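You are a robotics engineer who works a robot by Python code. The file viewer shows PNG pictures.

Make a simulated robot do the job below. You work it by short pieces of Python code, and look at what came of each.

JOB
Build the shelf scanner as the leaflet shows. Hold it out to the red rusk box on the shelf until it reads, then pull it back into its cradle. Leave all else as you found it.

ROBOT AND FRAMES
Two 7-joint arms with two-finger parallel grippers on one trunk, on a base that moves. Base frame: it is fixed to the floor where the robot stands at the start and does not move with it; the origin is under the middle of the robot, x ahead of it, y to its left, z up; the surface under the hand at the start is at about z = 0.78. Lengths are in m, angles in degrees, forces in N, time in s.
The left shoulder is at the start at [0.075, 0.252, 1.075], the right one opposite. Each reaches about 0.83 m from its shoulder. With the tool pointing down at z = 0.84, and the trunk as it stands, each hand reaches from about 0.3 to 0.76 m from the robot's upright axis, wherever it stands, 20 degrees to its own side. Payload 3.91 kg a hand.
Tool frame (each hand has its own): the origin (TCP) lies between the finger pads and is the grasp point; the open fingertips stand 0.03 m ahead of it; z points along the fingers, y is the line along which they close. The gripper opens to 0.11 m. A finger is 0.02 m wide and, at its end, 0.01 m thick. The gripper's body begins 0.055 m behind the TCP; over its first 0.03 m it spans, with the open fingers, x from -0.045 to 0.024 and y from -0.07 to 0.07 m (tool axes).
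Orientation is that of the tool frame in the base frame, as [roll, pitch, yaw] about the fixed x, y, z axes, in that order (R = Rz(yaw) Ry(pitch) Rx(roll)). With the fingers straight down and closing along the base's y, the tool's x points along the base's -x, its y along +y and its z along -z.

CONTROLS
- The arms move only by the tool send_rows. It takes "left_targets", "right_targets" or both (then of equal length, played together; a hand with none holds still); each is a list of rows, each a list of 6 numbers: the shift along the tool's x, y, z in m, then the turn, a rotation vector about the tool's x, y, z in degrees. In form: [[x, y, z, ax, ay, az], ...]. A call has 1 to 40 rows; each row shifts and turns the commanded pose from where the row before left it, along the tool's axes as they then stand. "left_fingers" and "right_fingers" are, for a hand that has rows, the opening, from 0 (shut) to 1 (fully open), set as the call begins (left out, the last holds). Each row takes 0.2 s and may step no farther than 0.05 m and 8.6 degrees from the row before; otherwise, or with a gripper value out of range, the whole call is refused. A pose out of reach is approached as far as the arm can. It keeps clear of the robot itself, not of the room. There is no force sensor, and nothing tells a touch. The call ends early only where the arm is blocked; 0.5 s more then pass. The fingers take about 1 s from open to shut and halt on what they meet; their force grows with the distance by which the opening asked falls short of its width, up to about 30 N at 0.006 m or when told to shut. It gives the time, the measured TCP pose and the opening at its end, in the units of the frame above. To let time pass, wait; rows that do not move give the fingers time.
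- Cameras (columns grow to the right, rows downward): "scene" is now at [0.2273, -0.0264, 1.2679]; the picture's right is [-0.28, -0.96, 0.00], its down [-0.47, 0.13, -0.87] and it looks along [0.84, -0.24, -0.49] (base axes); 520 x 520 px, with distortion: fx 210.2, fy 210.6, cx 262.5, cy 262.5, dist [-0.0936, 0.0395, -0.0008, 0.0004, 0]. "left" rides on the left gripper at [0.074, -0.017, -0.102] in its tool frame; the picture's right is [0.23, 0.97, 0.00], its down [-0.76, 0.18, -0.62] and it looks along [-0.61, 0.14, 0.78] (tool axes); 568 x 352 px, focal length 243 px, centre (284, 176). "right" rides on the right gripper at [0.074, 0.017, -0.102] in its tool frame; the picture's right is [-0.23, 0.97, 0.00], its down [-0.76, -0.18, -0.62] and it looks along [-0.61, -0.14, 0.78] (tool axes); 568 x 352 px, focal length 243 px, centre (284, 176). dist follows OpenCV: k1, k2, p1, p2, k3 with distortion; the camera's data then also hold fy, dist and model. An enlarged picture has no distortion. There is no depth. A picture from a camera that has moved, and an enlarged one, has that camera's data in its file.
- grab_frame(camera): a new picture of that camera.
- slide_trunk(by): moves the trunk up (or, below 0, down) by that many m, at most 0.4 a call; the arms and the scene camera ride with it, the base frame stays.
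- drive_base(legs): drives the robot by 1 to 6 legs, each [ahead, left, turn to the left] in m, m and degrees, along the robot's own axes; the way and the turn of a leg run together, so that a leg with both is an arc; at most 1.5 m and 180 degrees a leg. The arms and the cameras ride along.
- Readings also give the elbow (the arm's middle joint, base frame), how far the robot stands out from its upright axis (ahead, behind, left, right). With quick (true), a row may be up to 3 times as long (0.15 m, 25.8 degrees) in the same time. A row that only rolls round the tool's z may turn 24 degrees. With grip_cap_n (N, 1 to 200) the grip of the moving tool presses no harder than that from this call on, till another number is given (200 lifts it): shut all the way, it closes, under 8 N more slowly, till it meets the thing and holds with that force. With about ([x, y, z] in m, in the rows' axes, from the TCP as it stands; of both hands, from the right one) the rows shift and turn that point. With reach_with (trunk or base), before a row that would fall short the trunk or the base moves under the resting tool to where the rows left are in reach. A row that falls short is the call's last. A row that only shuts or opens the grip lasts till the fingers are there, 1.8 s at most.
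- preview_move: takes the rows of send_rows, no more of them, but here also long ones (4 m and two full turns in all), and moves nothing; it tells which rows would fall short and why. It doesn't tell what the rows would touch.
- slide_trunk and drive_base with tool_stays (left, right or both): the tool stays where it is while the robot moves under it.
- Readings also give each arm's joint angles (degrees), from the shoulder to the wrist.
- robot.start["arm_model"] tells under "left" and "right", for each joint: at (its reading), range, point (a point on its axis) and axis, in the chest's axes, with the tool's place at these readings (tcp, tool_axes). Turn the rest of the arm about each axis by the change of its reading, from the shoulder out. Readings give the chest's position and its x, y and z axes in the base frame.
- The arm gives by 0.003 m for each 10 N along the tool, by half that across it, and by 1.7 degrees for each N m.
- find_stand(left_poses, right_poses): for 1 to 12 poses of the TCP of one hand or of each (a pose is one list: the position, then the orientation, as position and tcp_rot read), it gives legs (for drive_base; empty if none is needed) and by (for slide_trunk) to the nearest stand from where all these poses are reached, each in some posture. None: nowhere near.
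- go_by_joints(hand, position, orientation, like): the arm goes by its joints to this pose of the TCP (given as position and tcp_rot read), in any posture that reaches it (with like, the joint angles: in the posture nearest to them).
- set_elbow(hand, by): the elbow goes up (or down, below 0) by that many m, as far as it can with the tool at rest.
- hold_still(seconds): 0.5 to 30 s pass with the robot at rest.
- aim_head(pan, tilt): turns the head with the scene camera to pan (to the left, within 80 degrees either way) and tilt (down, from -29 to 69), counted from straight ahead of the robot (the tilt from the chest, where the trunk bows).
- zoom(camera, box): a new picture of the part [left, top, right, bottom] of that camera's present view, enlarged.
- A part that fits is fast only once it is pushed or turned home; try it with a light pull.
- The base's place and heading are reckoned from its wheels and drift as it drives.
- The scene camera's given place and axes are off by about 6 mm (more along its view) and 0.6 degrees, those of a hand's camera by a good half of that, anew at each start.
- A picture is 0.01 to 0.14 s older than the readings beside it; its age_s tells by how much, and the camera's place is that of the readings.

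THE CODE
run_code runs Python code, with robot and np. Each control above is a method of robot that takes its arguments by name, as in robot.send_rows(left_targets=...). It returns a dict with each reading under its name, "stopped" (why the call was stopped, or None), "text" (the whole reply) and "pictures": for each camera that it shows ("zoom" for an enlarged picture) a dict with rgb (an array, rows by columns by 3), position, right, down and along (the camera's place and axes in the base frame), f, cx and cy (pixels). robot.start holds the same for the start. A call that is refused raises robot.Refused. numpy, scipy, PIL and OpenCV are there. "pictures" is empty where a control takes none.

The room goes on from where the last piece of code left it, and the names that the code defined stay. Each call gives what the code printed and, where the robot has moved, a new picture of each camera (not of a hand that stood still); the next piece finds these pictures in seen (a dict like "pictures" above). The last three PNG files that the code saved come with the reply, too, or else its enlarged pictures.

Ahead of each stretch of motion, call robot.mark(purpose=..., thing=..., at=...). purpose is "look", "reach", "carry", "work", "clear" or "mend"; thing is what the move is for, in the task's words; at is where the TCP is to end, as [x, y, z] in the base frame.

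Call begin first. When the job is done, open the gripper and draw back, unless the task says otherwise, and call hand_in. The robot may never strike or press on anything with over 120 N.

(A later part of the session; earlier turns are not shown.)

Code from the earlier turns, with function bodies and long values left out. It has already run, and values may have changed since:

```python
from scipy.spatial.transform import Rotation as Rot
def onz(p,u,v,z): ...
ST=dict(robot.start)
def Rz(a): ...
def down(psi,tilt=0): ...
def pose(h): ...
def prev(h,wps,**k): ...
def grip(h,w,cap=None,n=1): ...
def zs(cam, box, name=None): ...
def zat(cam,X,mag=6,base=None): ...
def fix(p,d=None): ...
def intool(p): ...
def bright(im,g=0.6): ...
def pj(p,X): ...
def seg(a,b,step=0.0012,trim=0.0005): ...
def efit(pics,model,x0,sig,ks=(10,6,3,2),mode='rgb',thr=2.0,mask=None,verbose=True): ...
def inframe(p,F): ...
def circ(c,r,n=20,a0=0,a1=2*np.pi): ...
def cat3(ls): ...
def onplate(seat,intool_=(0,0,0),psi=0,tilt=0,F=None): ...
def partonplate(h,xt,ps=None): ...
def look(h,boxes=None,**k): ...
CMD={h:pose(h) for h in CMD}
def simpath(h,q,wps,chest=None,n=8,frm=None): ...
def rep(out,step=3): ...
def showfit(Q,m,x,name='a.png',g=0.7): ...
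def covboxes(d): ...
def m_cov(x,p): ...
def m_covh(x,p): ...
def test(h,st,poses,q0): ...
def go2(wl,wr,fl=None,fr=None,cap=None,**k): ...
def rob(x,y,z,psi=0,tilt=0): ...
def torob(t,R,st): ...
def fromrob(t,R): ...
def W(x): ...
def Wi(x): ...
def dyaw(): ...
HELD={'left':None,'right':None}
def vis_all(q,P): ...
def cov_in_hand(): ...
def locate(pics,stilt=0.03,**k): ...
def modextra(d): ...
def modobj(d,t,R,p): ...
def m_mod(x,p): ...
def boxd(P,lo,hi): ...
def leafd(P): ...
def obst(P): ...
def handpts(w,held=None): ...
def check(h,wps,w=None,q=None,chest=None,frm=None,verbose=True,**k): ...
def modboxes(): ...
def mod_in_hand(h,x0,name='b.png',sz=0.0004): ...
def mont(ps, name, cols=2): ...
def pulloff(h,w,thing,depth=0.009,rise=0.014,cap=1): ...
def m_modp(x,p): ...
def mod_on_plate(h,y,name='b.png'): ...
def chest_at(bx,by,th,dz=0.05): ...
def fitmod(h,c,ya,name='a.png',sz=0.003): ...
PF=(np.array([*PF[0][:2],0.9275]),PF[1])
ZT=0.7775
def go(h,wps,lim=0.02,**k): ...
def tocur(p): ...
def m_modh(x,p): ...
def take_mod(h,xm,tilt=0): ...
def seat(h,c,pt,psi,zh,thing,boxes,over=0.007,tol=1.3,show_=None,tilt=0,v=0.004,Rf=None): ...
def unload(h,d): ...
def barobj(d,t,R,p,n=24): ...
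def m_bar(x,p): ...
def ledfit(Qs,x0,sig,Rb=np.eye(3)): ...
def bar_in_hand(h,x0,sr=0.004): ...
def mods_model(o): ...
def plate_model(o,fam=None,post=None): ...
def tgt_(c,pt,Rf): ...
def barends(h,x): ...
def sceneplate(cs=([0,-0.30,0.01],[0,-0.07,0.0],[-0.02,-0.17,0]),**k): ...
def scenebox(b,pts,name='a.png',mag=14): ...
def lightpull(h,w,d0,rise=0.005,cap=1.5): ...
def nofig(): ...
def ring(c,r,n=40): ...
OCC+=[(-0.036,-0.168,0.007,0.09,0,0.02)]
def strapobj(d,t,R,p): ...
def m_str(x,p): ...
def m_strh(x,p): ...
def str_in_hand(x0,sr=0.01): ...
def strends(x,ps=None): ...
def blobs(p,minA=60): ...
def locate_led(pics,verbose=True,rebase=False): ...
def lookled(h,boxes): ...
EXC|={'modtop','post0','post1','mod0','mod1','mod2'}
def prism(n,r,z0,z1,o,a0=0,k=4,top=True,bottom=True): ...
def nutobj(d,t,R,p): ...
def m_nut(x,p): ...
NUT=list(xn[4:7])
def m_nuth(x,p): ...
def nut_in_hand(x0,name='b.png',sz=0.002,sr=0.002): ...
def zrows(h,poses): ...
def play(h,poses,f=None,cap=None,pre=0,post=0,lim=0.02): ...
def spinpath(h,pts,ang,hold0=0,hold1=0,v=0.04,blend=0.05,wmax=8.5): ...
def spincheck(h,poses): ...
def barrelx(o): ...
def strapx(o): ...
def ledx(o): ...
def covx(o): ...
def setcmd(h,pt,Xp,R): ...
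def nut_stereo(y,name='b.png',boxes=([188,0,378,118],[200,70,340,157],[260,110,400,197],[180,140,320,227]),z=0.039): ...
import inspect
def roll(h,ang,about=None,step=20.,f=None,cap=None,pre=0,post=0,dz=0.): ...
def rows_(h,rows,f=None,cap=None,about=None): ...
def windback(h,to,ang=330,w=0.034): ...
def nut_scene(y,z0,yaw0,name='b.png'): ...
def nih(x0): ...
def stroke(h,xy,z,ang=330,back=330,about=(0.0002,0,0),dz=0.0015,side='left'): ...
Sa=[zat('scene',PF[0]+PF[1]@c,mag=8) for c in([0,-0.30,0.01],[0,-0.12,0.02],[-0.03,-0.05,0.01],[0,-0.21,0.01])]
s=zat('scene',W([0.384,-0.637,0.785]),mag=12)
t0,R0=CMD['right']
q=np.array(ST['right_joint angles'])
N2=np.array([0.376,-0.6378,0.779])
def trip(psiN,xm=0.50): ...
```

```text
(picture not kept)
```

```python
wps=trip(90)
back=[(np.array([N2[0],N2[1],0.86]),down(90)),(np.array([0.46,-0.60,0.93]),down(115)),(np.array([0.50,-0.44,1.01]),down(180)),(np.array([0.46,-0.30,1.02]),down(245)),(np.array([0.438,-0.271,1.0]),down(262))]
rows=[]; p,R=CMD['right']
for t,Rn in wps+back:
    Rn=R if Rn is None else Rn; rows.append([float(v) for v in list(R.T@(t-p))+list(Rot.from_matrix(R.T@Rn).as_rotvec(degrees=True))]); p,R=t,Rn
r=robot.preview_move(right_targets=rows); print(r['text'])
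out=simpath('right',q,wps+back); rep(out[27:],4)
HELD['right']=None
b=check('right',wps[:-1],w=0.05)
mont([np.zeros((8,8,3),np.uint8)],'a.png')
```

```text
every row is in reach
[ 0.461 -0.585  0.936] e0.000 clr 0.542 [100  95 -76 137  89 -87 -68] elb [ 0.249 -0.809  1.143]
[ 0.483 -0.51   0.975] e0.000 clr 0.475 [105  78 -71 136  94 -97 -84] elb [ 0.337 -0.779  1.126]
[ 0.495 -0.433  1.008] e0.000 clr 0.417 [ 110   61  -69  132   97 -103 -102] elb [ 0.419 -0.722  1.124]
[ 0.479 -0.365  1.015] e0.000 clr 0.381 [ 111   48  -69  131   98 -105 -121] elb [ 0.469 -0.663  1.123]
[ 0.457 -0.299  1.016] e0.000 clr 0.355 [ 112   34  -71  129   97 -105 -142] elb [ 0.504 -0.592  1.121]
[ 0.438 -0.271  1.   ] e0.000 clr 0.349 [ 110   28  -73  129   95 -105 -152] elb [ 0.513 -0.56   1.11 ]
right ik err 0.002 end q [ 92 112 -92 143  75 -67 -47] | hand-scanner 0.012, hand-table 0.048
at 263 s; pictures: scene, a.png
```

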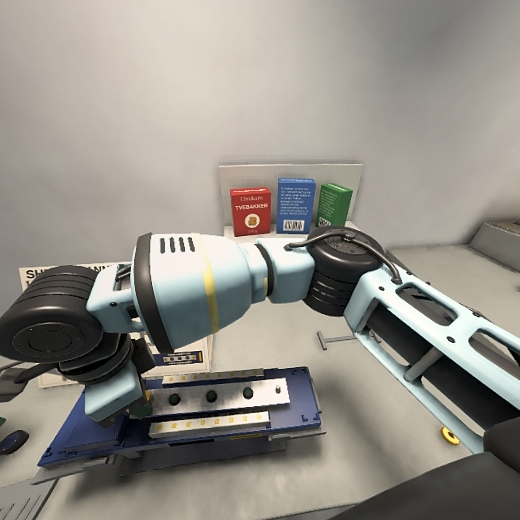

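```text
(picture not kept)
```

```python
robot.mark(purpose='clear',thing='left nut',at=list(t0+[0,0,0.035]))
grip('right',0.05)
robot.mark(purpose='reach',thing='second nut',at=[float(N2[0]),float(N2[1]),0.85])
wps=trip(90)[:-1]; wps[-1]=(np.array([N2[0],N2[1],0.85]),down(90))
go('right',wps,v=0.045,blend=0.03)
print(ST['right_joint angles'])
q1=zs('right',[215,60,345,141]); 
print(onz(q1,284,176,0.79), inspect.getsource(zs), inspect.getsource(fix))
qn=nut_scene(-0.058,0.024,0)
mont([q1],'a.png')
```

```text
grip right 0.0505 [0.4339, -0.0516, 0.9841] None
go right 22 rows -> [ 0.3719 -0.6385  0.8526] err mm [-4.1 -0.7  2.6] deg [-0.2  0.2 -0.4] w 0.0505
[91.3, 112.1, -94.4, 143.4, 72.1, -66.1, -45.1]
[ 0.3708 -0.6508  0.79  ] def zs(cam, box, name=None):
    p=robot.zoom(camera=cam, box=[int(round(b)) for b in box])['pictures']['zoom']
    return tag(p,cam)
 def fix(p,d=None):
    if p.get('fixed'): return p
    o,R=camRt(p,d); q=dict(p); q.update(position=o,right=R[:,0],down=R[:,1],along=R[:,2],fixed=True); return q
at 269 s; pictures: scene, right, b.png, a.png
```

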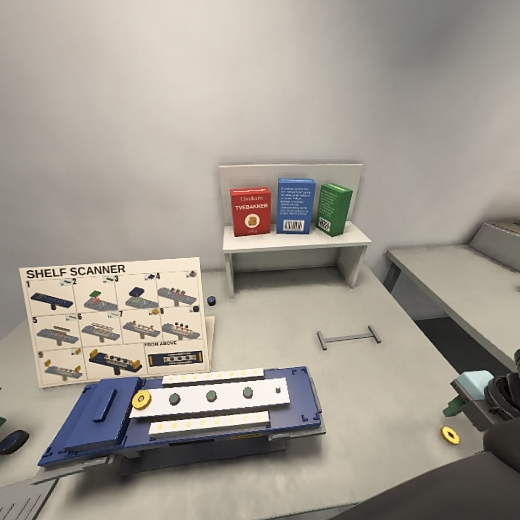

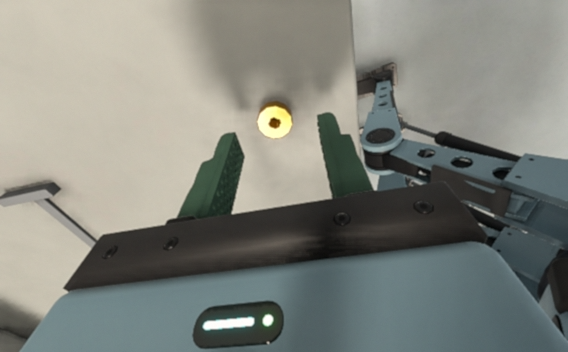

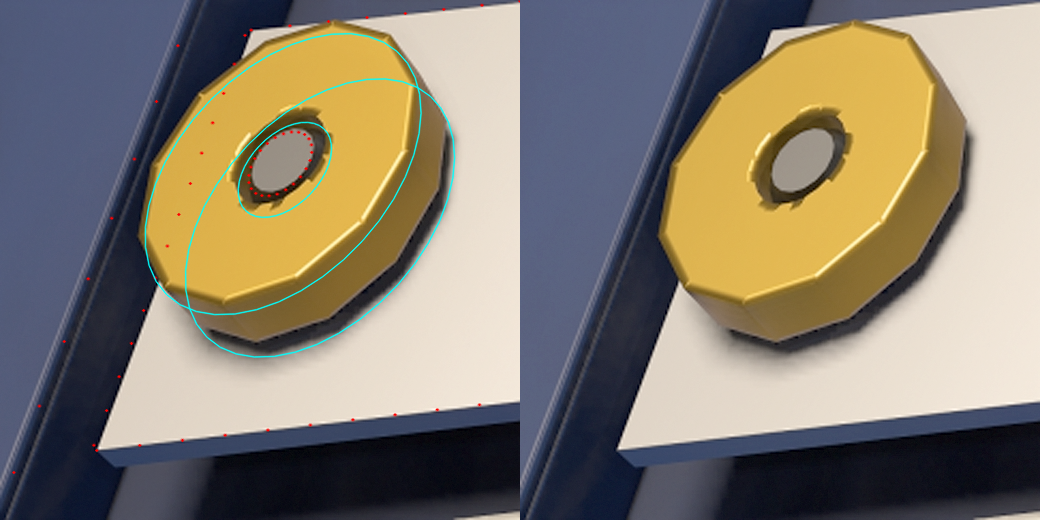

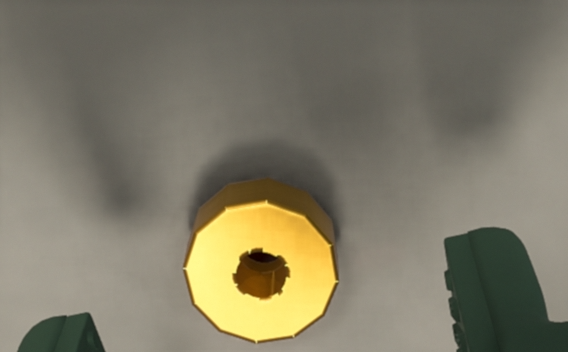

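```python
L=[zs('scene',b) for b in ([160,315,200,345],[122,315,162,345],[88,348,142,380],[40,355,86,385])]
mont([bright(l['rgb'],1.0) for l in L],'a.png')
import glob,os
print(sorted(glob.glob('*.png'))[:50])
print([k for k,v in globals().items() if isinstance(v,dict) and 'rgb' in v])
```

```text
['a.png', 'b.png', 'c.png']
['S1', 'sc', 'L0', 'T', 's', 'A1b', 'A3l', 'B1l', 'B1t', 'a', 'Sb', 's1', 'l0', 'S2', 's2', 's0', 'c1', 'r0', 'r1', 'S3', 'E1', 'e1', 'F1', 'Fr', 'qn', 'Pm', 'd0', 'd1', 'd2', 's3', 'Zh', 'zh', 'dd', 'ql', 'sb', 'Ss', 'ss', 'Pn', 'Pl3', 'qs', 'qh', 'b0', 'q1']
at 269 s; pictures: a.png
```

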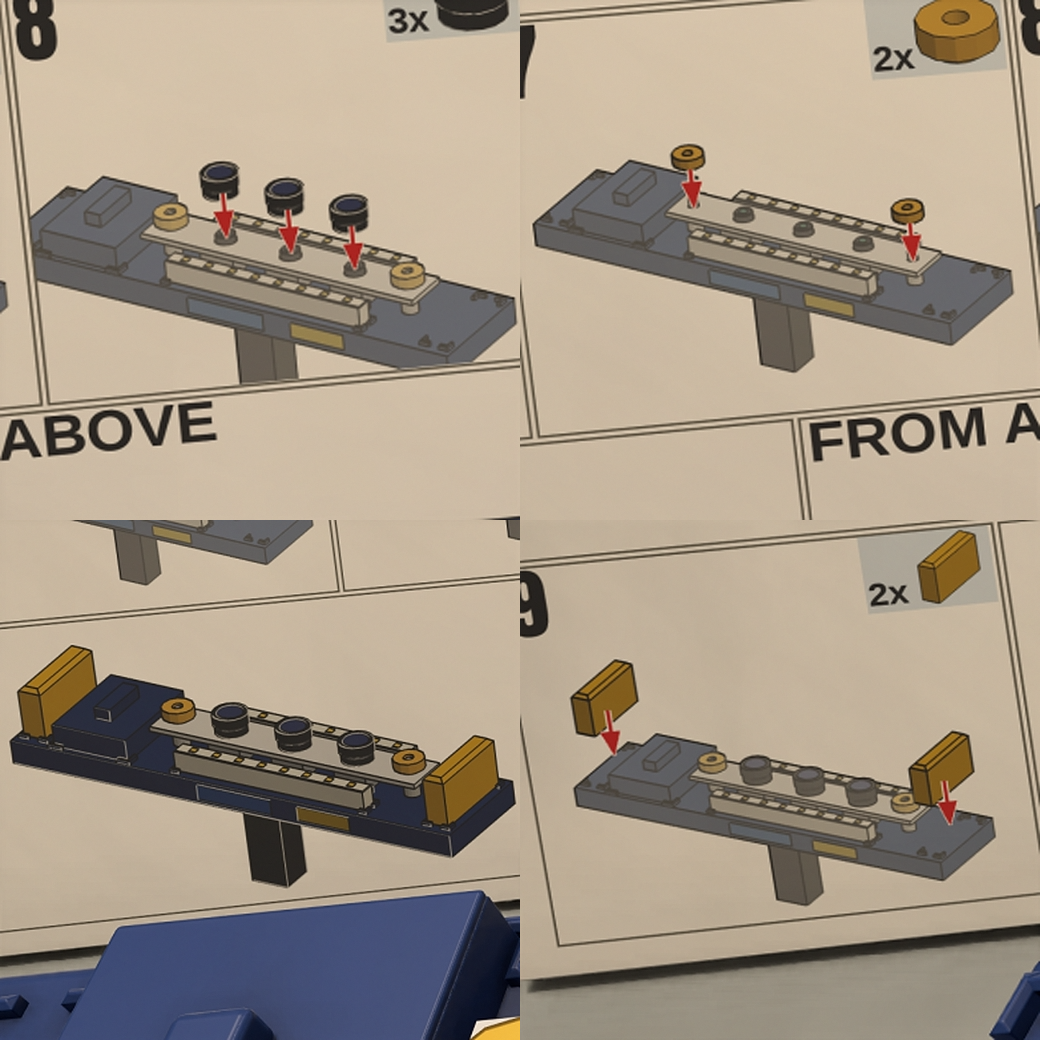

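```python
L=[zs('scene',b) for b in ([168,328,179,339],[186,329,197,340],[101,351,112,362],[125,357,136,368])]
mont([bright(l['rgb'],1.0) for l in L],'a.png')
Sa=[zat('scene',PF[0]+PF[1]@c,mag=8) for c in([0,-0.30,0.01],[0,-0.12,0.02],[-0.03,-0.05,0.01],[0,-0.21,0.01],[0,0.03,0.01])]; locate(Sa,sp=0.003,stilt=0.1)
qs1=inframe(zat('scene',PF[0]+PF[1]@[0,-0.058,0.031],mag=14),PF); qs2=inframe(zat('scene',PF[0]+PF[1]@[0,-0.278,0.031],mag=14),PF)
mont([bright(qs1['rgb'],0.8),bright(qs2['rgb'],0.8)],'b.png')
```

```text
locate: shift mm [1.6 0.2 1.6] [0.1 0.1 0.4] TCP on plate [-147.5 -237.4  397.9] rot [-54.98  -0.1   84.2 ]
at 269 s; pictures: a.png, b.png
```

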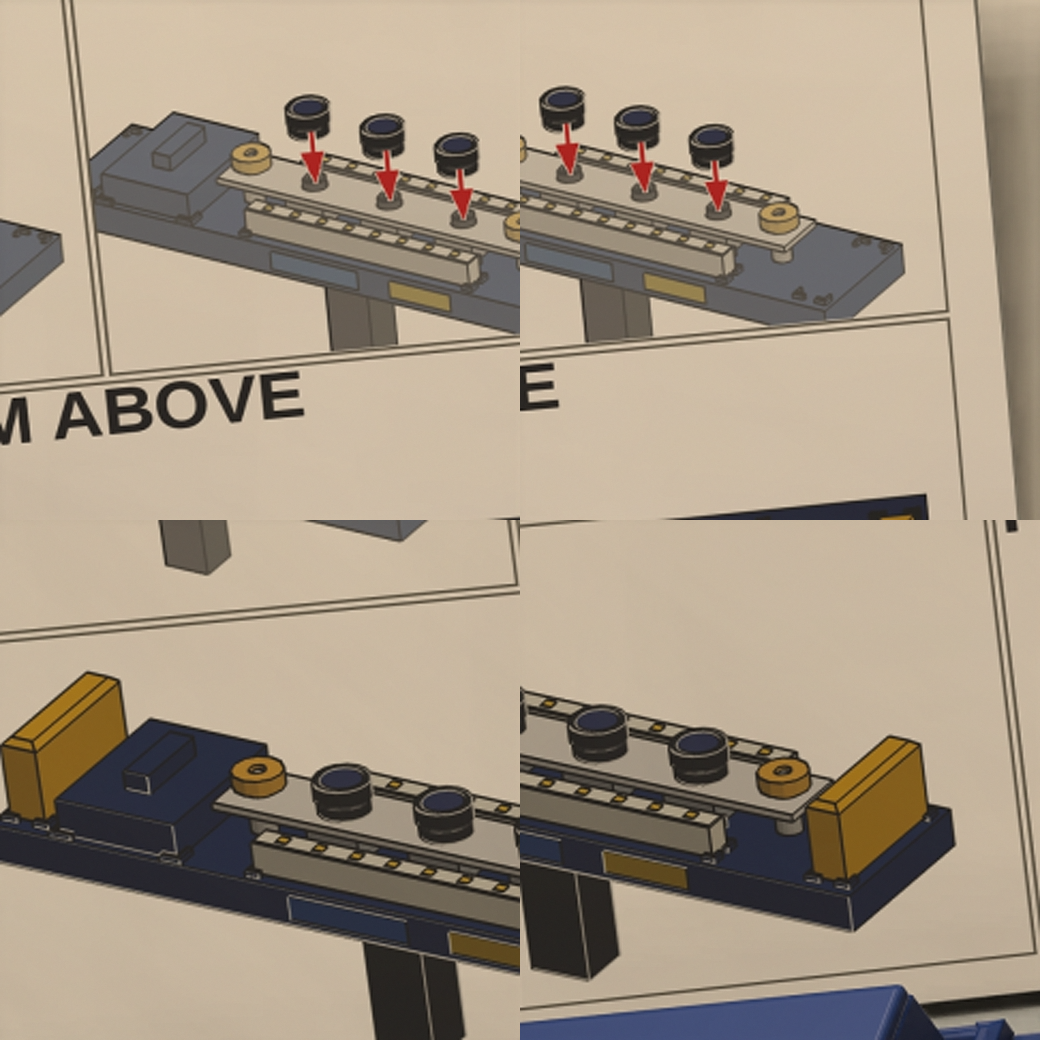

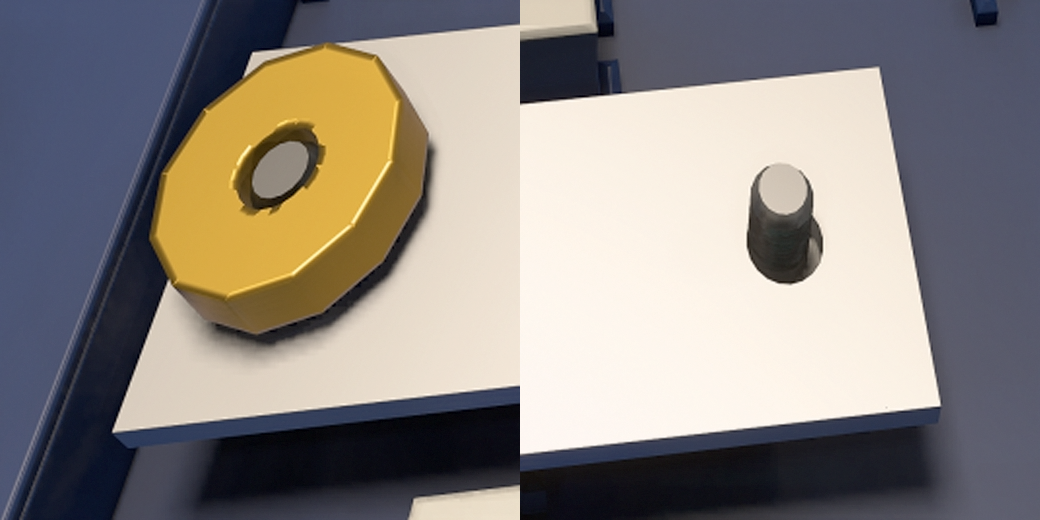

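```python
import cv2
def crop(im,c,r=40,k=6): return cv2.resize(np.ascontiguousarray(im[c[1]-r:c[1]+r,c[0]-r:c[0]+r]),None,fx=k,fy=k,interpolation=cv2.INTER_CUBIC)
mont([crop(L[2]['rgb'],(258,257)),crop(L[3]['rgb'],(263,257)),crop(L[0]['rgb'],(251,158)),crop(L[1]['rgb'],(259,218))],'a.png')
def m_ns(x,p):
    # x: dx,dy (axis), nut z, yaw, tip z, strap dx, nut h
    P,T,V=nutobj([NUT[0],x[6],NUT[2]],np.array([x[0],-0.058+x[1],x[2]]),Rz(np.degrees(x[3])),p)
    k=np.ones(len(P),bool); k[-20:]=False
    t=circ([x[0],-0.058+x[1],x[4]],0.0029,20)
    S=[seg([x[5]+s*0.02,-0.075,0.024],[x[5]+s*0.02,-0.044,0.024],step=14) for s in(-1,)]+[seg([x[5]+0.02,-0.085,0.024],[x[5]+0.02,-0.06,0.024],step=14)]
    S=[(a,b,np.ones(len(a),bool)) for a,b in [s[:2] for s in S]]
    return cat3([(P[k],T[k],V[k]),t]+S)
best=None
for yaw in np.radians([0,7.5,15,22.5]):
    x=efit([qs1],m_ns,[0,0,0.0255,yaw,0.037,0,0.0118],[.0005,.0005,.002,.2,.002,.001,.0005],ks=(10,6,3,2))
showfit([qs1],m_ns,x,'b.png')
```

```text
efit n 114 med px 0.45 x [ 0.0005  0.0001  0.0271 -0.0551  0.0367 -0.0001  0.0109]
efit n 114 med px 0.43 x [ 0.0004  0.      0.0272 -0.0507  0.0368 -0.0001  0.0109]
efit n 114 med px 0.48 x [ 0.0003 -0.0001  0.0275  0.4547  0.0371 -0.0001  0.0109]
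efit n 114 med px 0.44 x [ 0.0005  0.0001  0.0271  0.4679  0.0367 -0.0001  0.0109]
at 269 s; pictures: a.png, b.png
```

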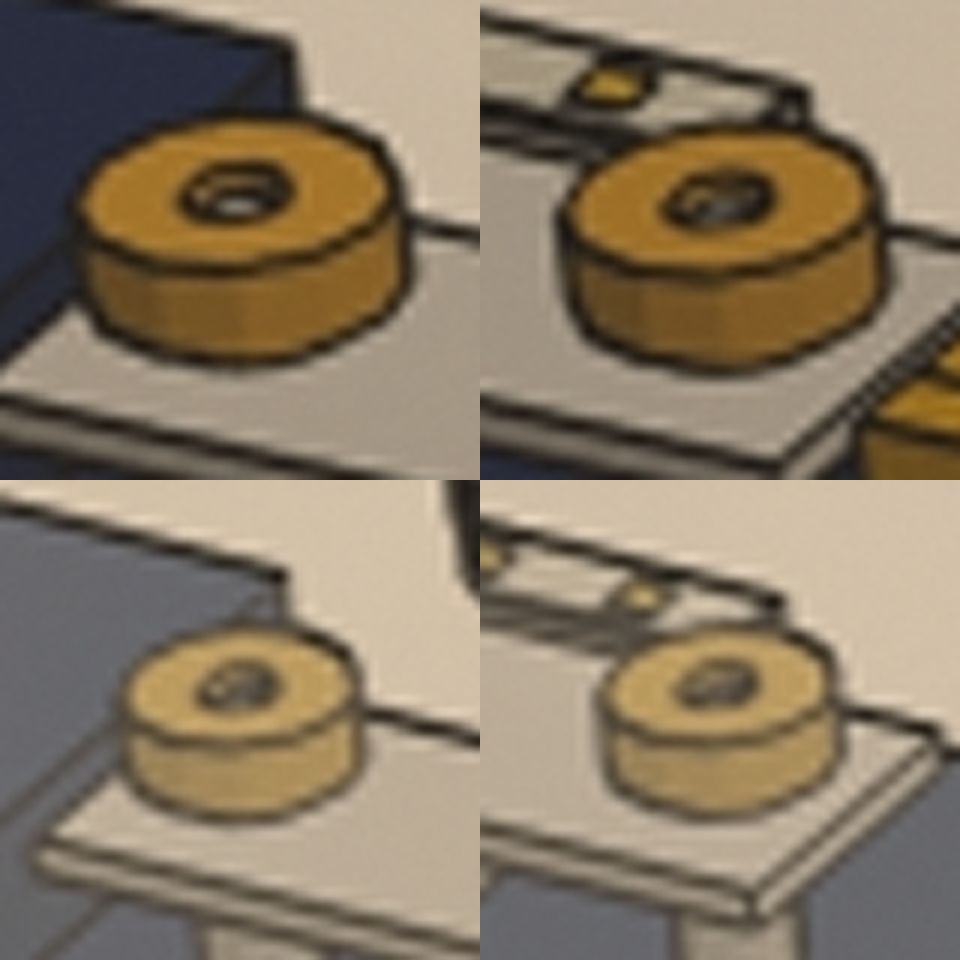

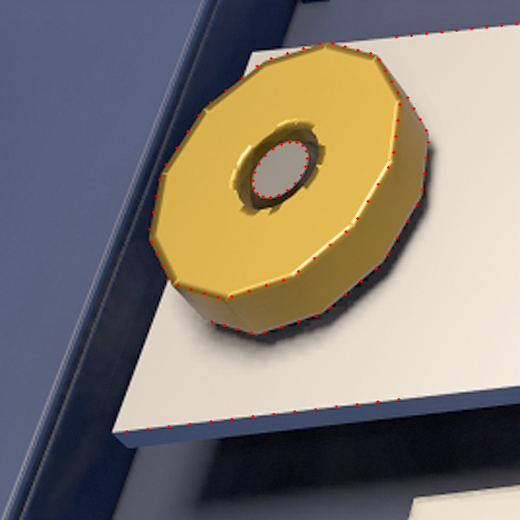

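```python
qt=intool(zs('right',[235,92,315,150])); res=[]
for a in (-0.2,0,0.2):
    x=efit([qt],m_nuth,[0.0,-0.002,0.0735,0,0,a],[.004,.004,.002,.003,.003,.2],ks=(30,18,10,5,2),thr=1.0); res.append(x)
showfit([qt],m_nuth,res[1],'a.png')
p,R=pose('right'); print(p+R@res[1][:3])
```

```text
efit n 48 med px 0.94 x [-0.0175 -0.0077  0.1136  0.0004 -0.0002 -0.1246]
efit n 51 med px 0.75 x [-0.0179 -0.0079  0.1134 -0.0002 -0.0678 -0.0791]
efit n 43 med px 0.90 x [-0.0155 -0.0076  0.1097 -0.0001 -0.0001  0.0938]
[ 0.3795 -0.621   0.7391]
at 269 s; pictures: a.png
```

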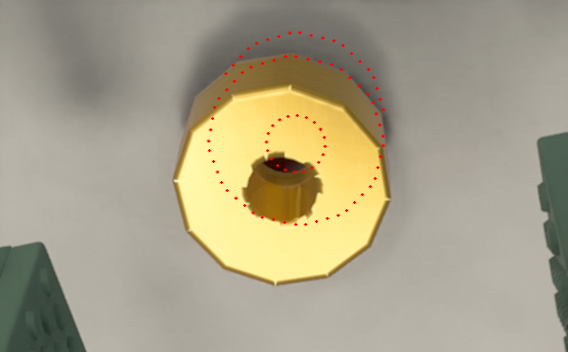

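```python
c=onz(qt,283,188,0.0735-0.0115); print(c)
res=[]
for a in (-0.2,0,0.2):
    x=efit([qt],m_nuth,[c[0],c[1],0.0735,0,0,a],[.004,.004,.002,.003,.003,.2],ks=(12,8,4,2),thr=1.0); res.append(x)
showfit([qt],m_nuth,res[1],'a.png')
p,R=pose('right'); print(p+R@res[1][:3])
```

```text
[-0.0049 -0.0051  0.062 ]
efit n 88 med px 1.16 x [-0.006  -0.0057  0.0753 -0.0003  0.0007 -0.1108]
efit n 92 med px 0.40 x [-0.0069 -0.006   0.0771  0.0009 -0.0079  0.0551]
efit n 92 med px 0.54 x [-0.0065 -0.0058  0.0765  0.      0.0003  0.0524]
[ 0.3776 -0.6319  0.7755]
at 269 s; pictures: a.png
```

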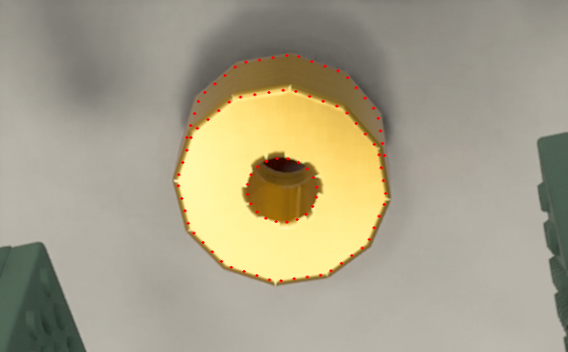

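```python
tg=p+R@[-0.0044,-0.0055,0.0413]; print(tg)
robot.mark(purpose='reach',thing='second nut',at=list(tg))
go('right',[(tg+[0,0,0.02],down(87)),(tg,down(87))],v=0.012,blend=0.01)
x,q=nih([0,0,0.033,0,0,0]); print(x.round(4)); showfit([q],m_nuth,x,'a.png')
```

```text
[ 0.3773 -0.6343  0.8113]
go right 5 rows -> [ 0.3733 -0.6354  0.8138] err mm [-4.  -1.1  2.5] deg [-0.29  0.12 -0.5 ] w 0.0505
[-0.0002 -0.0017  0.031   0.0022  0.0006  0.5112]
at 270 s; pictures: scene, right, a.png
```

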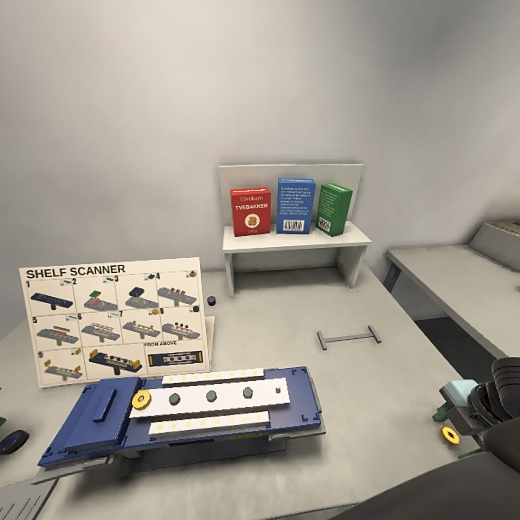

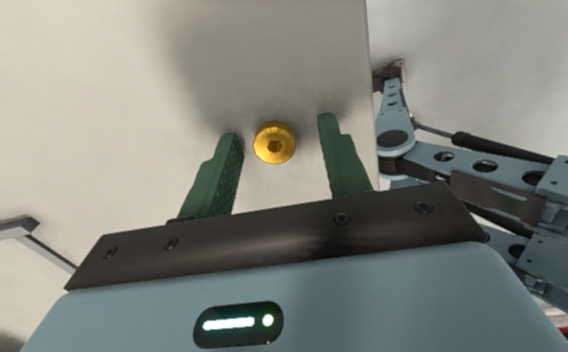

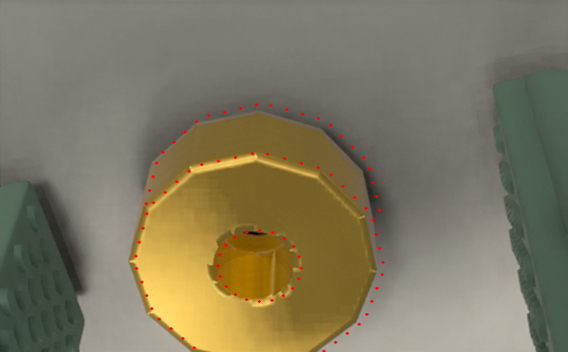

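```python
q=intool(zs('right',[225,112,325,174])); c=onz(q,*pj(q,np.array([[-0.003,-0.003,0.0235]]))[0],0.0235)
for z in (0.033,0.036):
    x=efit([q],m_nuth,[-0.003+(0.036-z)*0.6,-0.003,z,0,0,0],[.003,.003,.003,.002,.002,.1],ks=(14,8,4,2),thr=1.0)
showfit([q],m_nuth,x,'a.png')
```

```text
efit n 92 med px 0.82 x [-0.0026 -0.003   0.0346 -0.0003 -0.0003  0.0107]
efit n 92 med px 0.89 x [-0.0026 -0.003   0.0347 -0.0004 -0.0003  0.0106]
at 270 s; pictures: a.png
```

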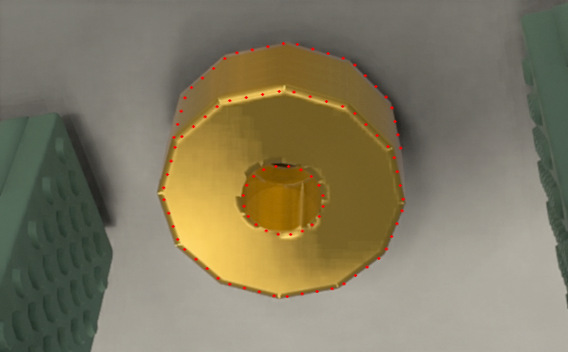

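```python
rows_('right',[[-0.0013,-0.0025,0.0028,0,0,0]],f=0.036)
grip('right',0.0)
x,q=nih([-0.001,-0.0005,0.032,0,0,0]); print(x.round(4)); showfit([q],m_nuth,x,'a.png')
```

```text
rows 1 -> [ 0.375  -0.6348  0.8103] err mm [-4.8 -1.7  1.8] deg [-0.19  0.11 -0.5 ] w 0.0364 q7 -37.3 None
grip right 0.0239 [0.3751, -0.6348, 0.8104] None
[-0.0028 -0.001   0.0346  0.0018  0.0496 -0.1195]
at 272 s; pictures: scene, right, a.png
```

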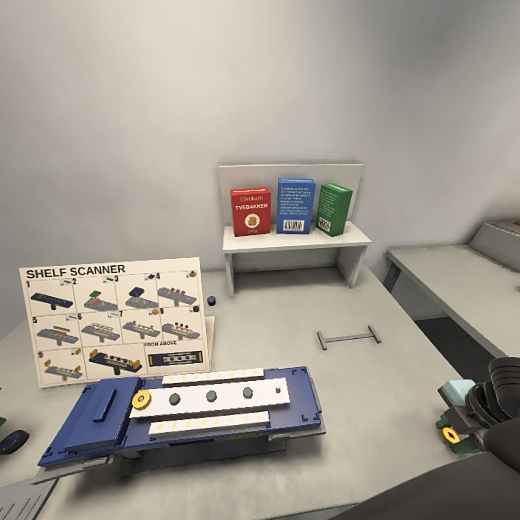

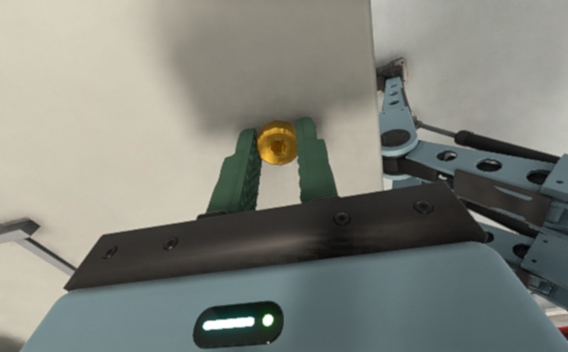

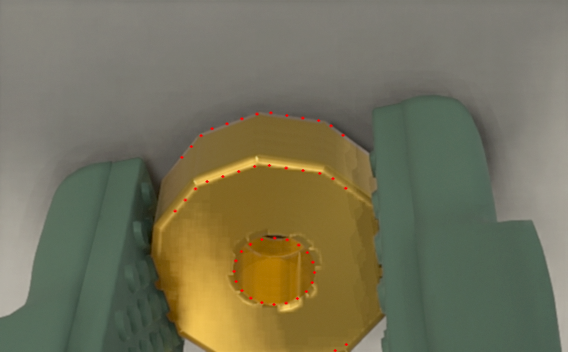

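```python
nt=np.array([-0.001,-0.0002,0.0317]); h='right'
tg=onplate([0,-0.278,0.044],nt,psi=270); t,R=CMD[h]
psi_now=87; ang=270+0.75-psi_now
pts=[t+[0,0,0.05],np.array([0.46,-0.60,0.93]),np.array([0.495,-0.44,1.015]),np.array([0.455,-0.31,1.025]),tg[0]+[0,0,0.012],tg[0]]
poses=spinpath(h,pts,ang,hold0=2,hold1=2,v=0.04,blend=0.03,wmax=16)
HELD[h]=np.array([nt+[0.0135*np.cos(a),0.0135*np.sin(a),0] for a in np.linspace(0,6.28,8)])
spincheck(h,poses)
rows,_=zrows(h,poses); r=robot.preview_move(right_targets=rows); print(r['text'])
if 'every row' in r['text']:
    robot.mark(purpose='carry',thing='second nut to the right post',at=list(tg[0]))
    play(h,poses)
    print(ST['right_joint angles'], partonplate(h,nt), partonplate(h,nt,pose(h)))
    ps,q,hob=nut_stereo(-0.278,z=0.044)
```

```text
Traceback (most recent call last):
  File "code159", line 7, in <module>
    spincheck(h,poses)
    ~~~~~~~~~^^^^^^^^^
  File "code128", line 6, in spincheck
    q=np.array(ST[h+'_joint angles']); R=CMD[h][1]; H=handpts(ST[h+'_grip_width'],HELD[h]); mn={}; em=0
                                                      ~~~~~~~^^^^^^^^^^^^^^^^^^^^^^^^^^^^^
  File "code73", line 16, in handpts
    bs,t,R=held; L=np.vstack([L]+[boxE(b,3)[0]@R.T+t for b in bs])
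    ^^^^^^
ValueError: too many values to unpack (expected 3)
at 272 s; pictures: none, as the robot has not moved
```

```python
HELD[h]=None
mn=spincheck(h,poses)
rows,_=zrows(h,poses); r=robot.preview_move(right_targets=rows); print(r['text'])
if 'every row' in r['text'] and min(v for k,v in mn.items() if k!='table')>0.003:
    robot.mark(purpose='carry',thing='second nut to the right post',at=list(tg[0]))
    play(h,poses)
    print(ST['right_joint angles'], partonplate(h,nt), partonplate(h,nt,pose(h)))
    ps,q,hob=nut_stereo(-0.278,z=0.044)
```

```text
17 rows [ 111.   28.  -72.  129.   95. -105. -161.] 0.0 {'leaf': 0.226, 'wall': 0.417, 'shelf': 0.263, 'boxes': 0.289, 'scanner': 0.006, 'table': 0.013}
every row is in reach
Traceback (most recent call last):
  File "code160", line 6, in <module>
    play(h,poses)
    ~~~~^^^^^^^^^
  File "code127", line 7, in play
    r=upd(robot.send_rows(**a))
          ~~~~~~~~~~~~~~~^^^^^
Refused: row 4 steps farther than a row can; nothing moved
at 272 s; pictures: scene
```

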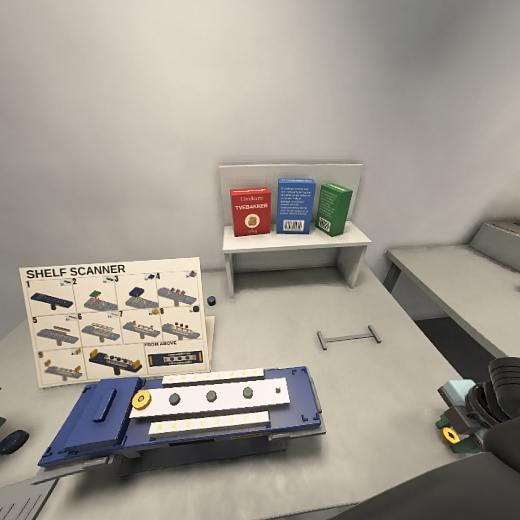

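```python
poses=spinpath(h,pts,ang,hold0=1,hold1=1,v=0.04,blend=0.03,wmax=8.4)
print(max(abs(a) for p,a in poses))
mn=spincheck(h,poses)
robot.mark(purpose='carry',thing='second nut to the right post',at=list(tg[0]))
play(h,poses)
print(ST['right_joint angles'], partonplate(h,nt), partonplate(h,nt,pose(h)))
ps,q,hob=nut_stereo(-0.278,z=0.044)
```

```text
8.352272727272727
25 rows [ 110.   28.  -72.  129.   95. -105. -160.] 0.0 {'leaf': 0.226, 'wall': 0.417, 'shelf': 0.263, 'boxes': 0.289, 'scanner': 0.006, 'table': 0.008}
play 25 rows -> [ 0.4366 -0.2726  1.0053] err mm [-2.  -2.2  2.1] deg [-0.3  -0.1  -0.25] w 0.0239 q7 -160.1
[115.0, 29.0, -76.1, 129.2, 97.0, -101.4, -160.1] [  -0. -278.   44.] [  -1.98 -280.34   46.11]
locate: shift mm [-2.3 -0.4  1. ] [ 0.   -0.   -0.68] TCP on plate [  -4.6 -279.5   78.4] rot [  0.12  -0.34 -90.99]
by hand [  -4.74 -280.71   46.66]
at 277 s; pictures: scene, right, b.png
```

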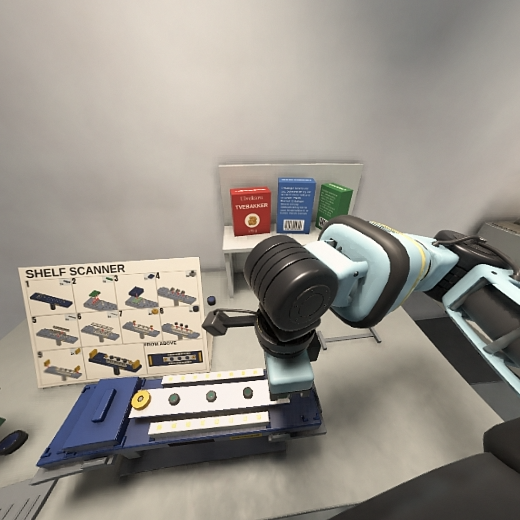

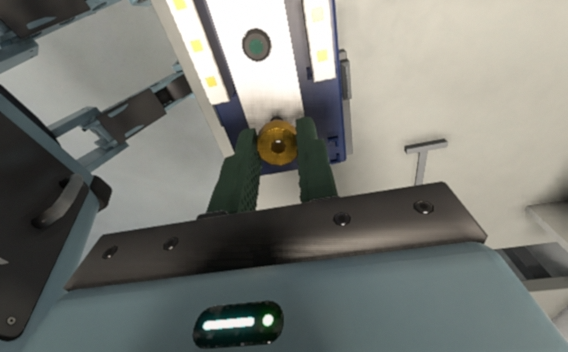

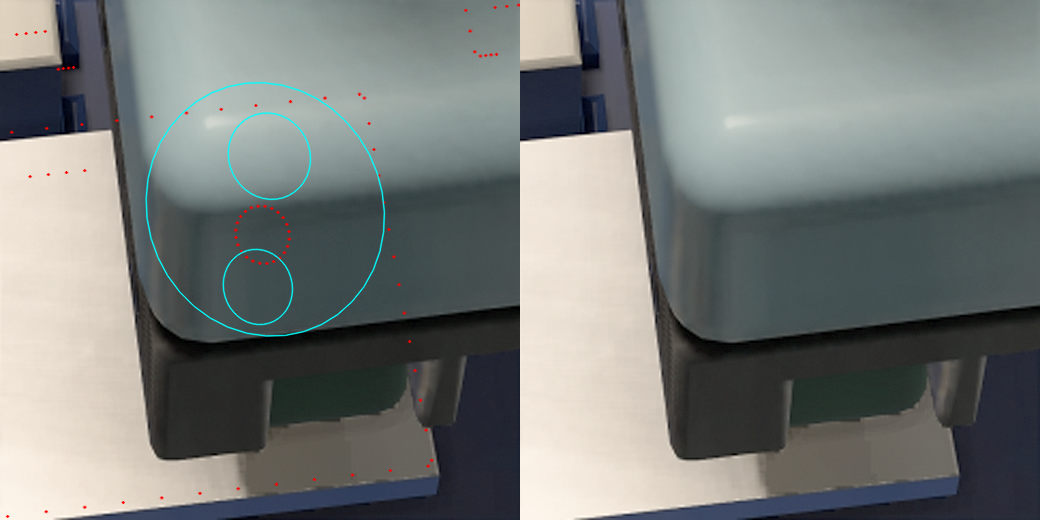

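```python
NB=([188,0,378,118],[200,70,340,157],[260,110,400,197],[180,140,320,227],[165,0,305,87])
P,ps=look(h,boxes=NB,show_=[0,1,2,4],sp=0.004,syaw=0.8,rebase=True); print(partonplate(h,nt,ps))
q=intool(zs('right',[230,100,330,162]))
x=efit([q],m_nuth,[-0.0023,-0.0005,0.0317,0.002,0,0],[.002,.0003,.0002,.002,.002,.03],ks=(10,6,3,2),thr=1.0); showfit([q],m_nuth,x,'b.png')
```

```text
coarse [-0.007  -0.001   0.      0.      0.     -0.0262]
plate now [0.4321 0.0064 0.9275] yaw 0.41
locate: shift mm [ 0.   0.  -1.8] [-0.02  0.67 -0.  ] TCP on plate [   2.  -279.    75.5] rot [ -0.55  -0.35 -89.96]
[   1.51 -280.16   43.85]
efit n 48 med px 0.93 x [-0.0017 -0.0005  0.0317  0.0032 -0.0005 -0.1463]
at 277 s; pictures: a.png, b.png
```

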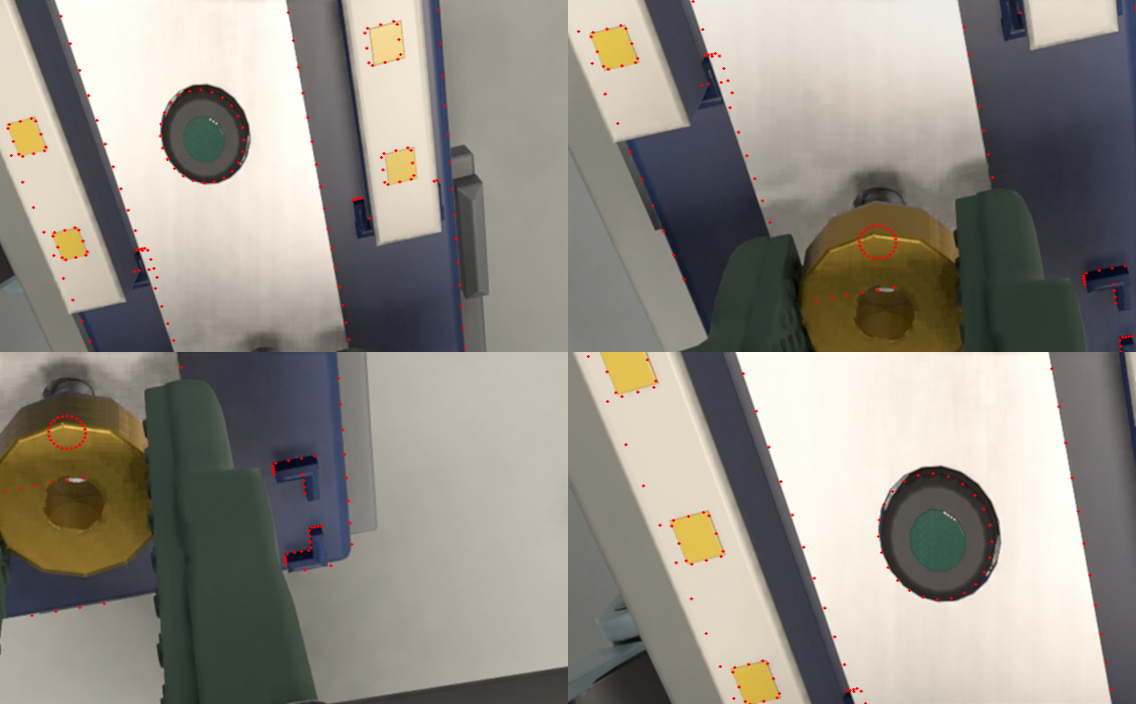

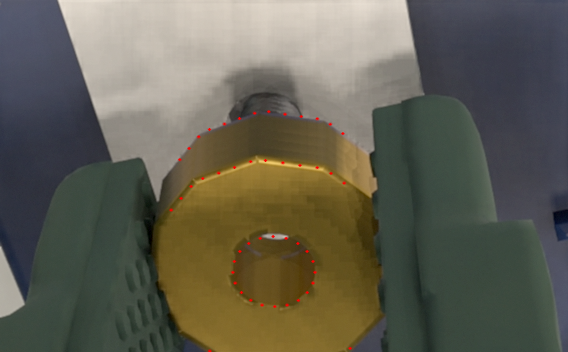

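```python
print(EXC,OCC)
q4=intool(P[4])
for z in (0.045,0.047): print('disc',onz(q4,369,188,z)*1000)
for z in (0.0515,0.0535): print('post base',onz(q,266,122,z)*1000, onz(q,266,93,z)*1000)
mont([np.zeros((8,8,3),np.uint8)],'a.png')
```

```text
{'post0', 'post1', 'cell3', 'mod2', 'cell2', 'modtop', 'mod0', 'bay', 'mod1', 'cell1', 'cell0'} [(0, 0, 0.038, 0.0255, 0.003, 0.0185), (0, -0.058, 0.006, 0.006, 0, 0.021), (0, -0.278, 0.006, 0.006, 0, 0.021), (0, 0, np.float64(0.044350920447838185), np.float64(0.03354450173182267), 0, np.float64(0.021940457338615695)), (0, 0, np.float64(0.020845453507334553), np.float64(0.005503389900732348), np.float64(0.021940457338615695), np.float64(0.035776606305838454)), (0, -0.108, 0.015, 0.015, 0, 0.019), (0, -0.168, 0.015, 0.015, 0, 0.019), (0, -0.228, 0.015, 0.015, 0, 0.019), (0, -0.108, 0.0075, 0.0075, 0.019, 0.03), (0, -0.168, 0.0075, 0.0075, 0.019, 0.03), (0, -0.228, 0.0075, 0.0075, 0.019, 0.03), (0.036, -0.168, 0.007, 0.09, 0, 0.02), (-0.036, -0.168, 0.007, 0.09, 0, 0.02), (0, -0.168, 0.02, 0.125, 0.02, 0.024)]
disc [51.1013 -1.1946 45.    ]
disc [50.7808 -1.5011 47.    ]
post base [ 0.9289 -1.7531 51.5   ] [ 4.7008 -0.8197 51.5   ]
post base [-0.0106 -2.0542 53.5   ] [ 3.8088 -1.109  53.5   ]
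at 277 s; pictures: a.png
```

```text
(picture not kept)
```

```python
robot.mark(purpose='work',thing='nut onto the right post',at=[0.4355,-0.2714,0.990])
z0=pose(h)[0][2]
rows_(h,[[0.0012,-0.0012,0.003,0,0,0],[0,0,0.003,0,0,0],[0,0,0.003,0,0,0],[0,0,0.003,0,0,0]])
print((z0-pose(h)[0][2])*1000)
mont([zs('right',[230,100,330,162])],'a.png')
```

```text
rows 4 -> [ 0.4351 -0.2704  0.992 ] err mm [-2.3 -1.2  0.8] deg [-0.5  -0.11 -0.35] w 0.0239 q7 -159.9 None
13.30000000000009
at 279 s; pictures: scene, right, a.png
```

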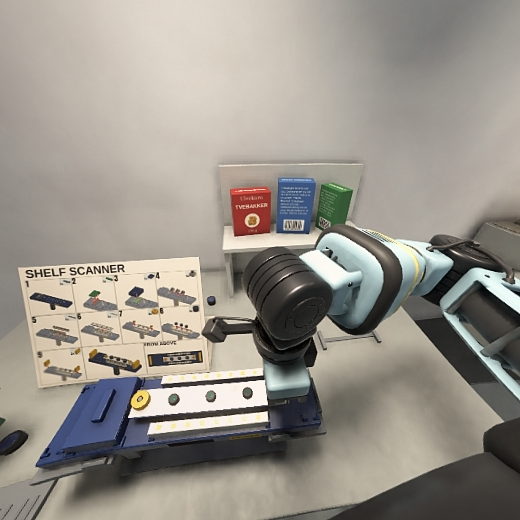

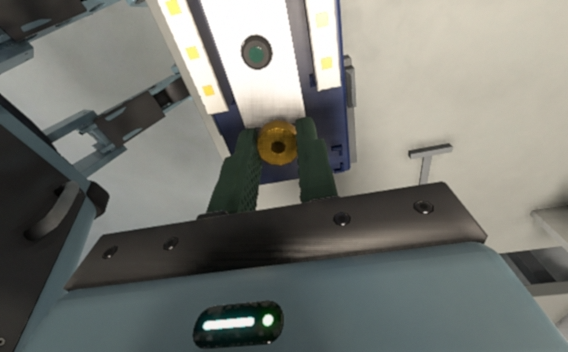

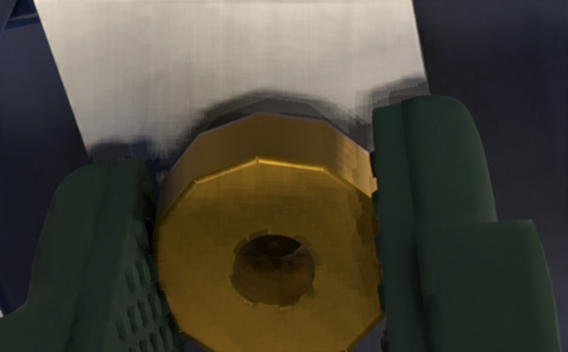

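```python
robot.mark(purpose='work',thing='screw the nut down the right post',at=[0.4355,-0.2714,0.988])
rows_(h,[[0,0,0.003,0,0,0],[0,0,0.0028,0,0,0]]); a=zs('right',[230,100,330,162]); p1=pose(h)[0]
r=roll(h,326,about=[-0.0004,-0.0002,0],step=21); b=zs('right',[230,100,330,162]); p2=pose(h)[0]
print(CMD[h][0],p1,p2)
mont([bright(a['rgb'],0.7),bright(b['rgb'],0.7)],'a.png')
```

```text
rows 2 -> [ 0.4364 -0.2705  0.9885] err mm [-1.  -1.3  3.1] deg [-0.3  -0.2  -0.35] w 0.0239 q7 -159.9 None
roll 326 -> [ 0.4354 -0.2703  0.9894] err mm [-1.7 -1.1  4. ] deg [-0.3  -0.09 -0.25] w 0.0239 q7 164.9 None
[ 0.4371 -0.2692  0.9854] [ 0.4364 -0.2705  0.9885] [ 0.4354 -0.2703  0.9894]
at 283 s; pictures: scene, right, a.png
```

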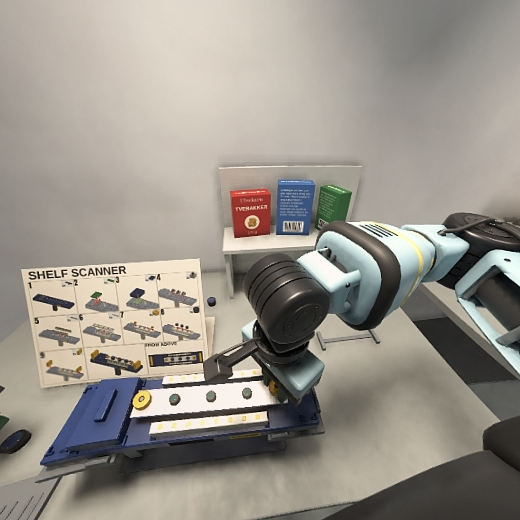

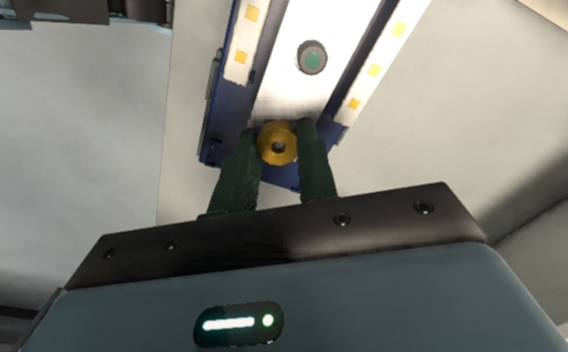

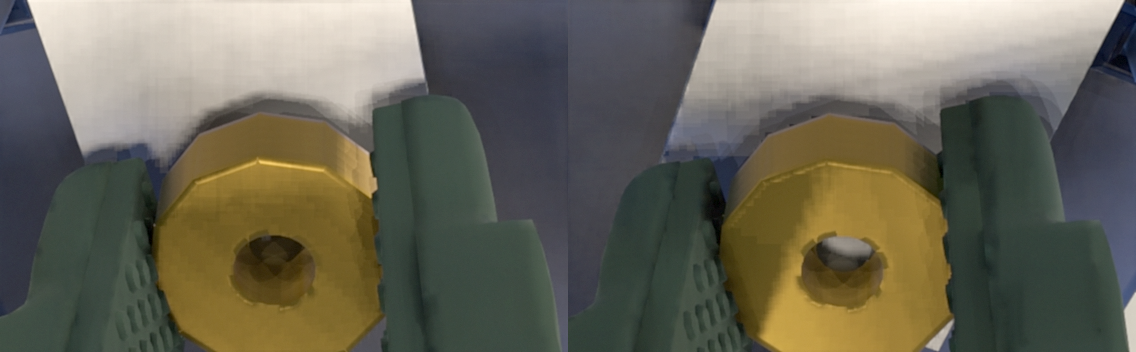

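```python
AX2=np.array([0.4369,-0.2694])
t,R=CMD[h]; rows_(h,[list(R.T@[0,0,0.003])+[0,0,0]])
ims=[]
a,b=stroke(h,AX2,0.9882,about=(0,0,0),dz=0.0012,side='right'); ims+=[a,b]
x,_=nih([0,0,0.031,0,0,0]); print(x.round(4))
mont([bright(i['rgb'],0.7) for i in ims],'a.png')
```

```text
rows 1 -> [ 0.4354 -0.2703  0.9894] err mm [-1.7 -1.1  1. ] deg [-0.36 -0.01 -0.45] w 0.0239 q7 165.1 None
rows 15 -> [ 0.4344 -0.2706  0.9881] err mm [-2.5 -1.2 -0.1] deg [-0.5  -0.04 -0.25] w 0.0341 q7 -164.1 None
grip right 0.0256 [0.4352, -0.2705, 0.9879] None
roll 330 -> [ 0.4354 -0.2715  0.9856] err mm [-1.5 -2.1 -1.4] deg [-0.2   0.11 -0.75] w 0.0241 q7 165.5 None
[-0.0009 -0.0006  0.0313  0.0023  0.0002  0.1248]
at 291 s; pictures: scene, a.png
```

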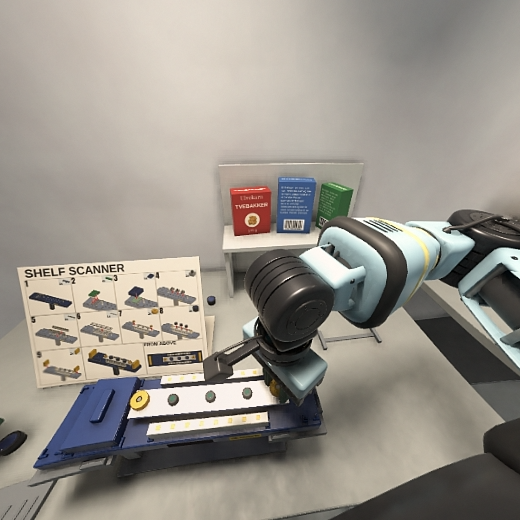

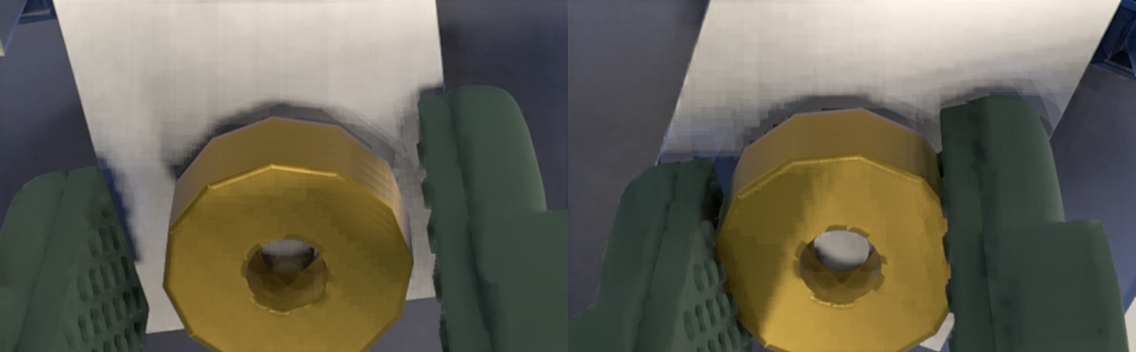

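```python
AX2=AX2+[0.001,0.0]; ims=[]
for z in (0.9875,0.9868,0.9862):
    a,b=stroke(h,AX2,z,about=(0,0,0),dz=0.0012,side='right'); ims+=[b]
ims.append(zs('right',[255,125,303,160]))
mont([bright(i['rgb'],0.7) for i in ims],'a.png')
```

```text
rows 15 -> [ 0.4349 -0.271   0.9859] err mm [-3.  -1.6 -1.6] deg [-0.49 -0.14 -0.15] w 0.034 q7 -164.3 None
grip right 0.0258 [0.4351, -0.2708, 0.986] None
roll 330 -> [ 0.4353 -0.2698  0.9852] err mm [-2.6 -0.4 -1.1] deg [-0.03  0.22 -0.55] w 0.024 q7 164.3 None
rows 15 -> [ 0.4346 -0.2715  0.986 ] err mm [-3.3 -2.1 -0.8] deg [-0.41  0.07 -0.25] w 0.0341 q7 -164.2 None
grip right 0.0256 [0.4349, -0.2715, 0.9858] None
roll 330 -> [ 0.4355 -0.2711  0.9855] err mm [-2.4 -1.7 -0.1] deg [-0.25  0.19 -0.75] w 0.0241 q7 164.8 None
rows 15 -> [ 0.4352 -0.2708  0.9858] err mm [-2.7 -1.4 -0.4] deg [-0.31  0.18 -0.45] w 0.0341 q7 -163.6 None
grip right 0.0256 [0.435, -0.2711, 0.9859] None
roll 330 -> [ 0.4347 -0.2708  0.9832] err mm [-3.2 -1.4 -1.8] deg [-0.16 -0.11  0.05] w 0.0255 q7 164.4 None
at 313 s; pictures: scene, a.png
```

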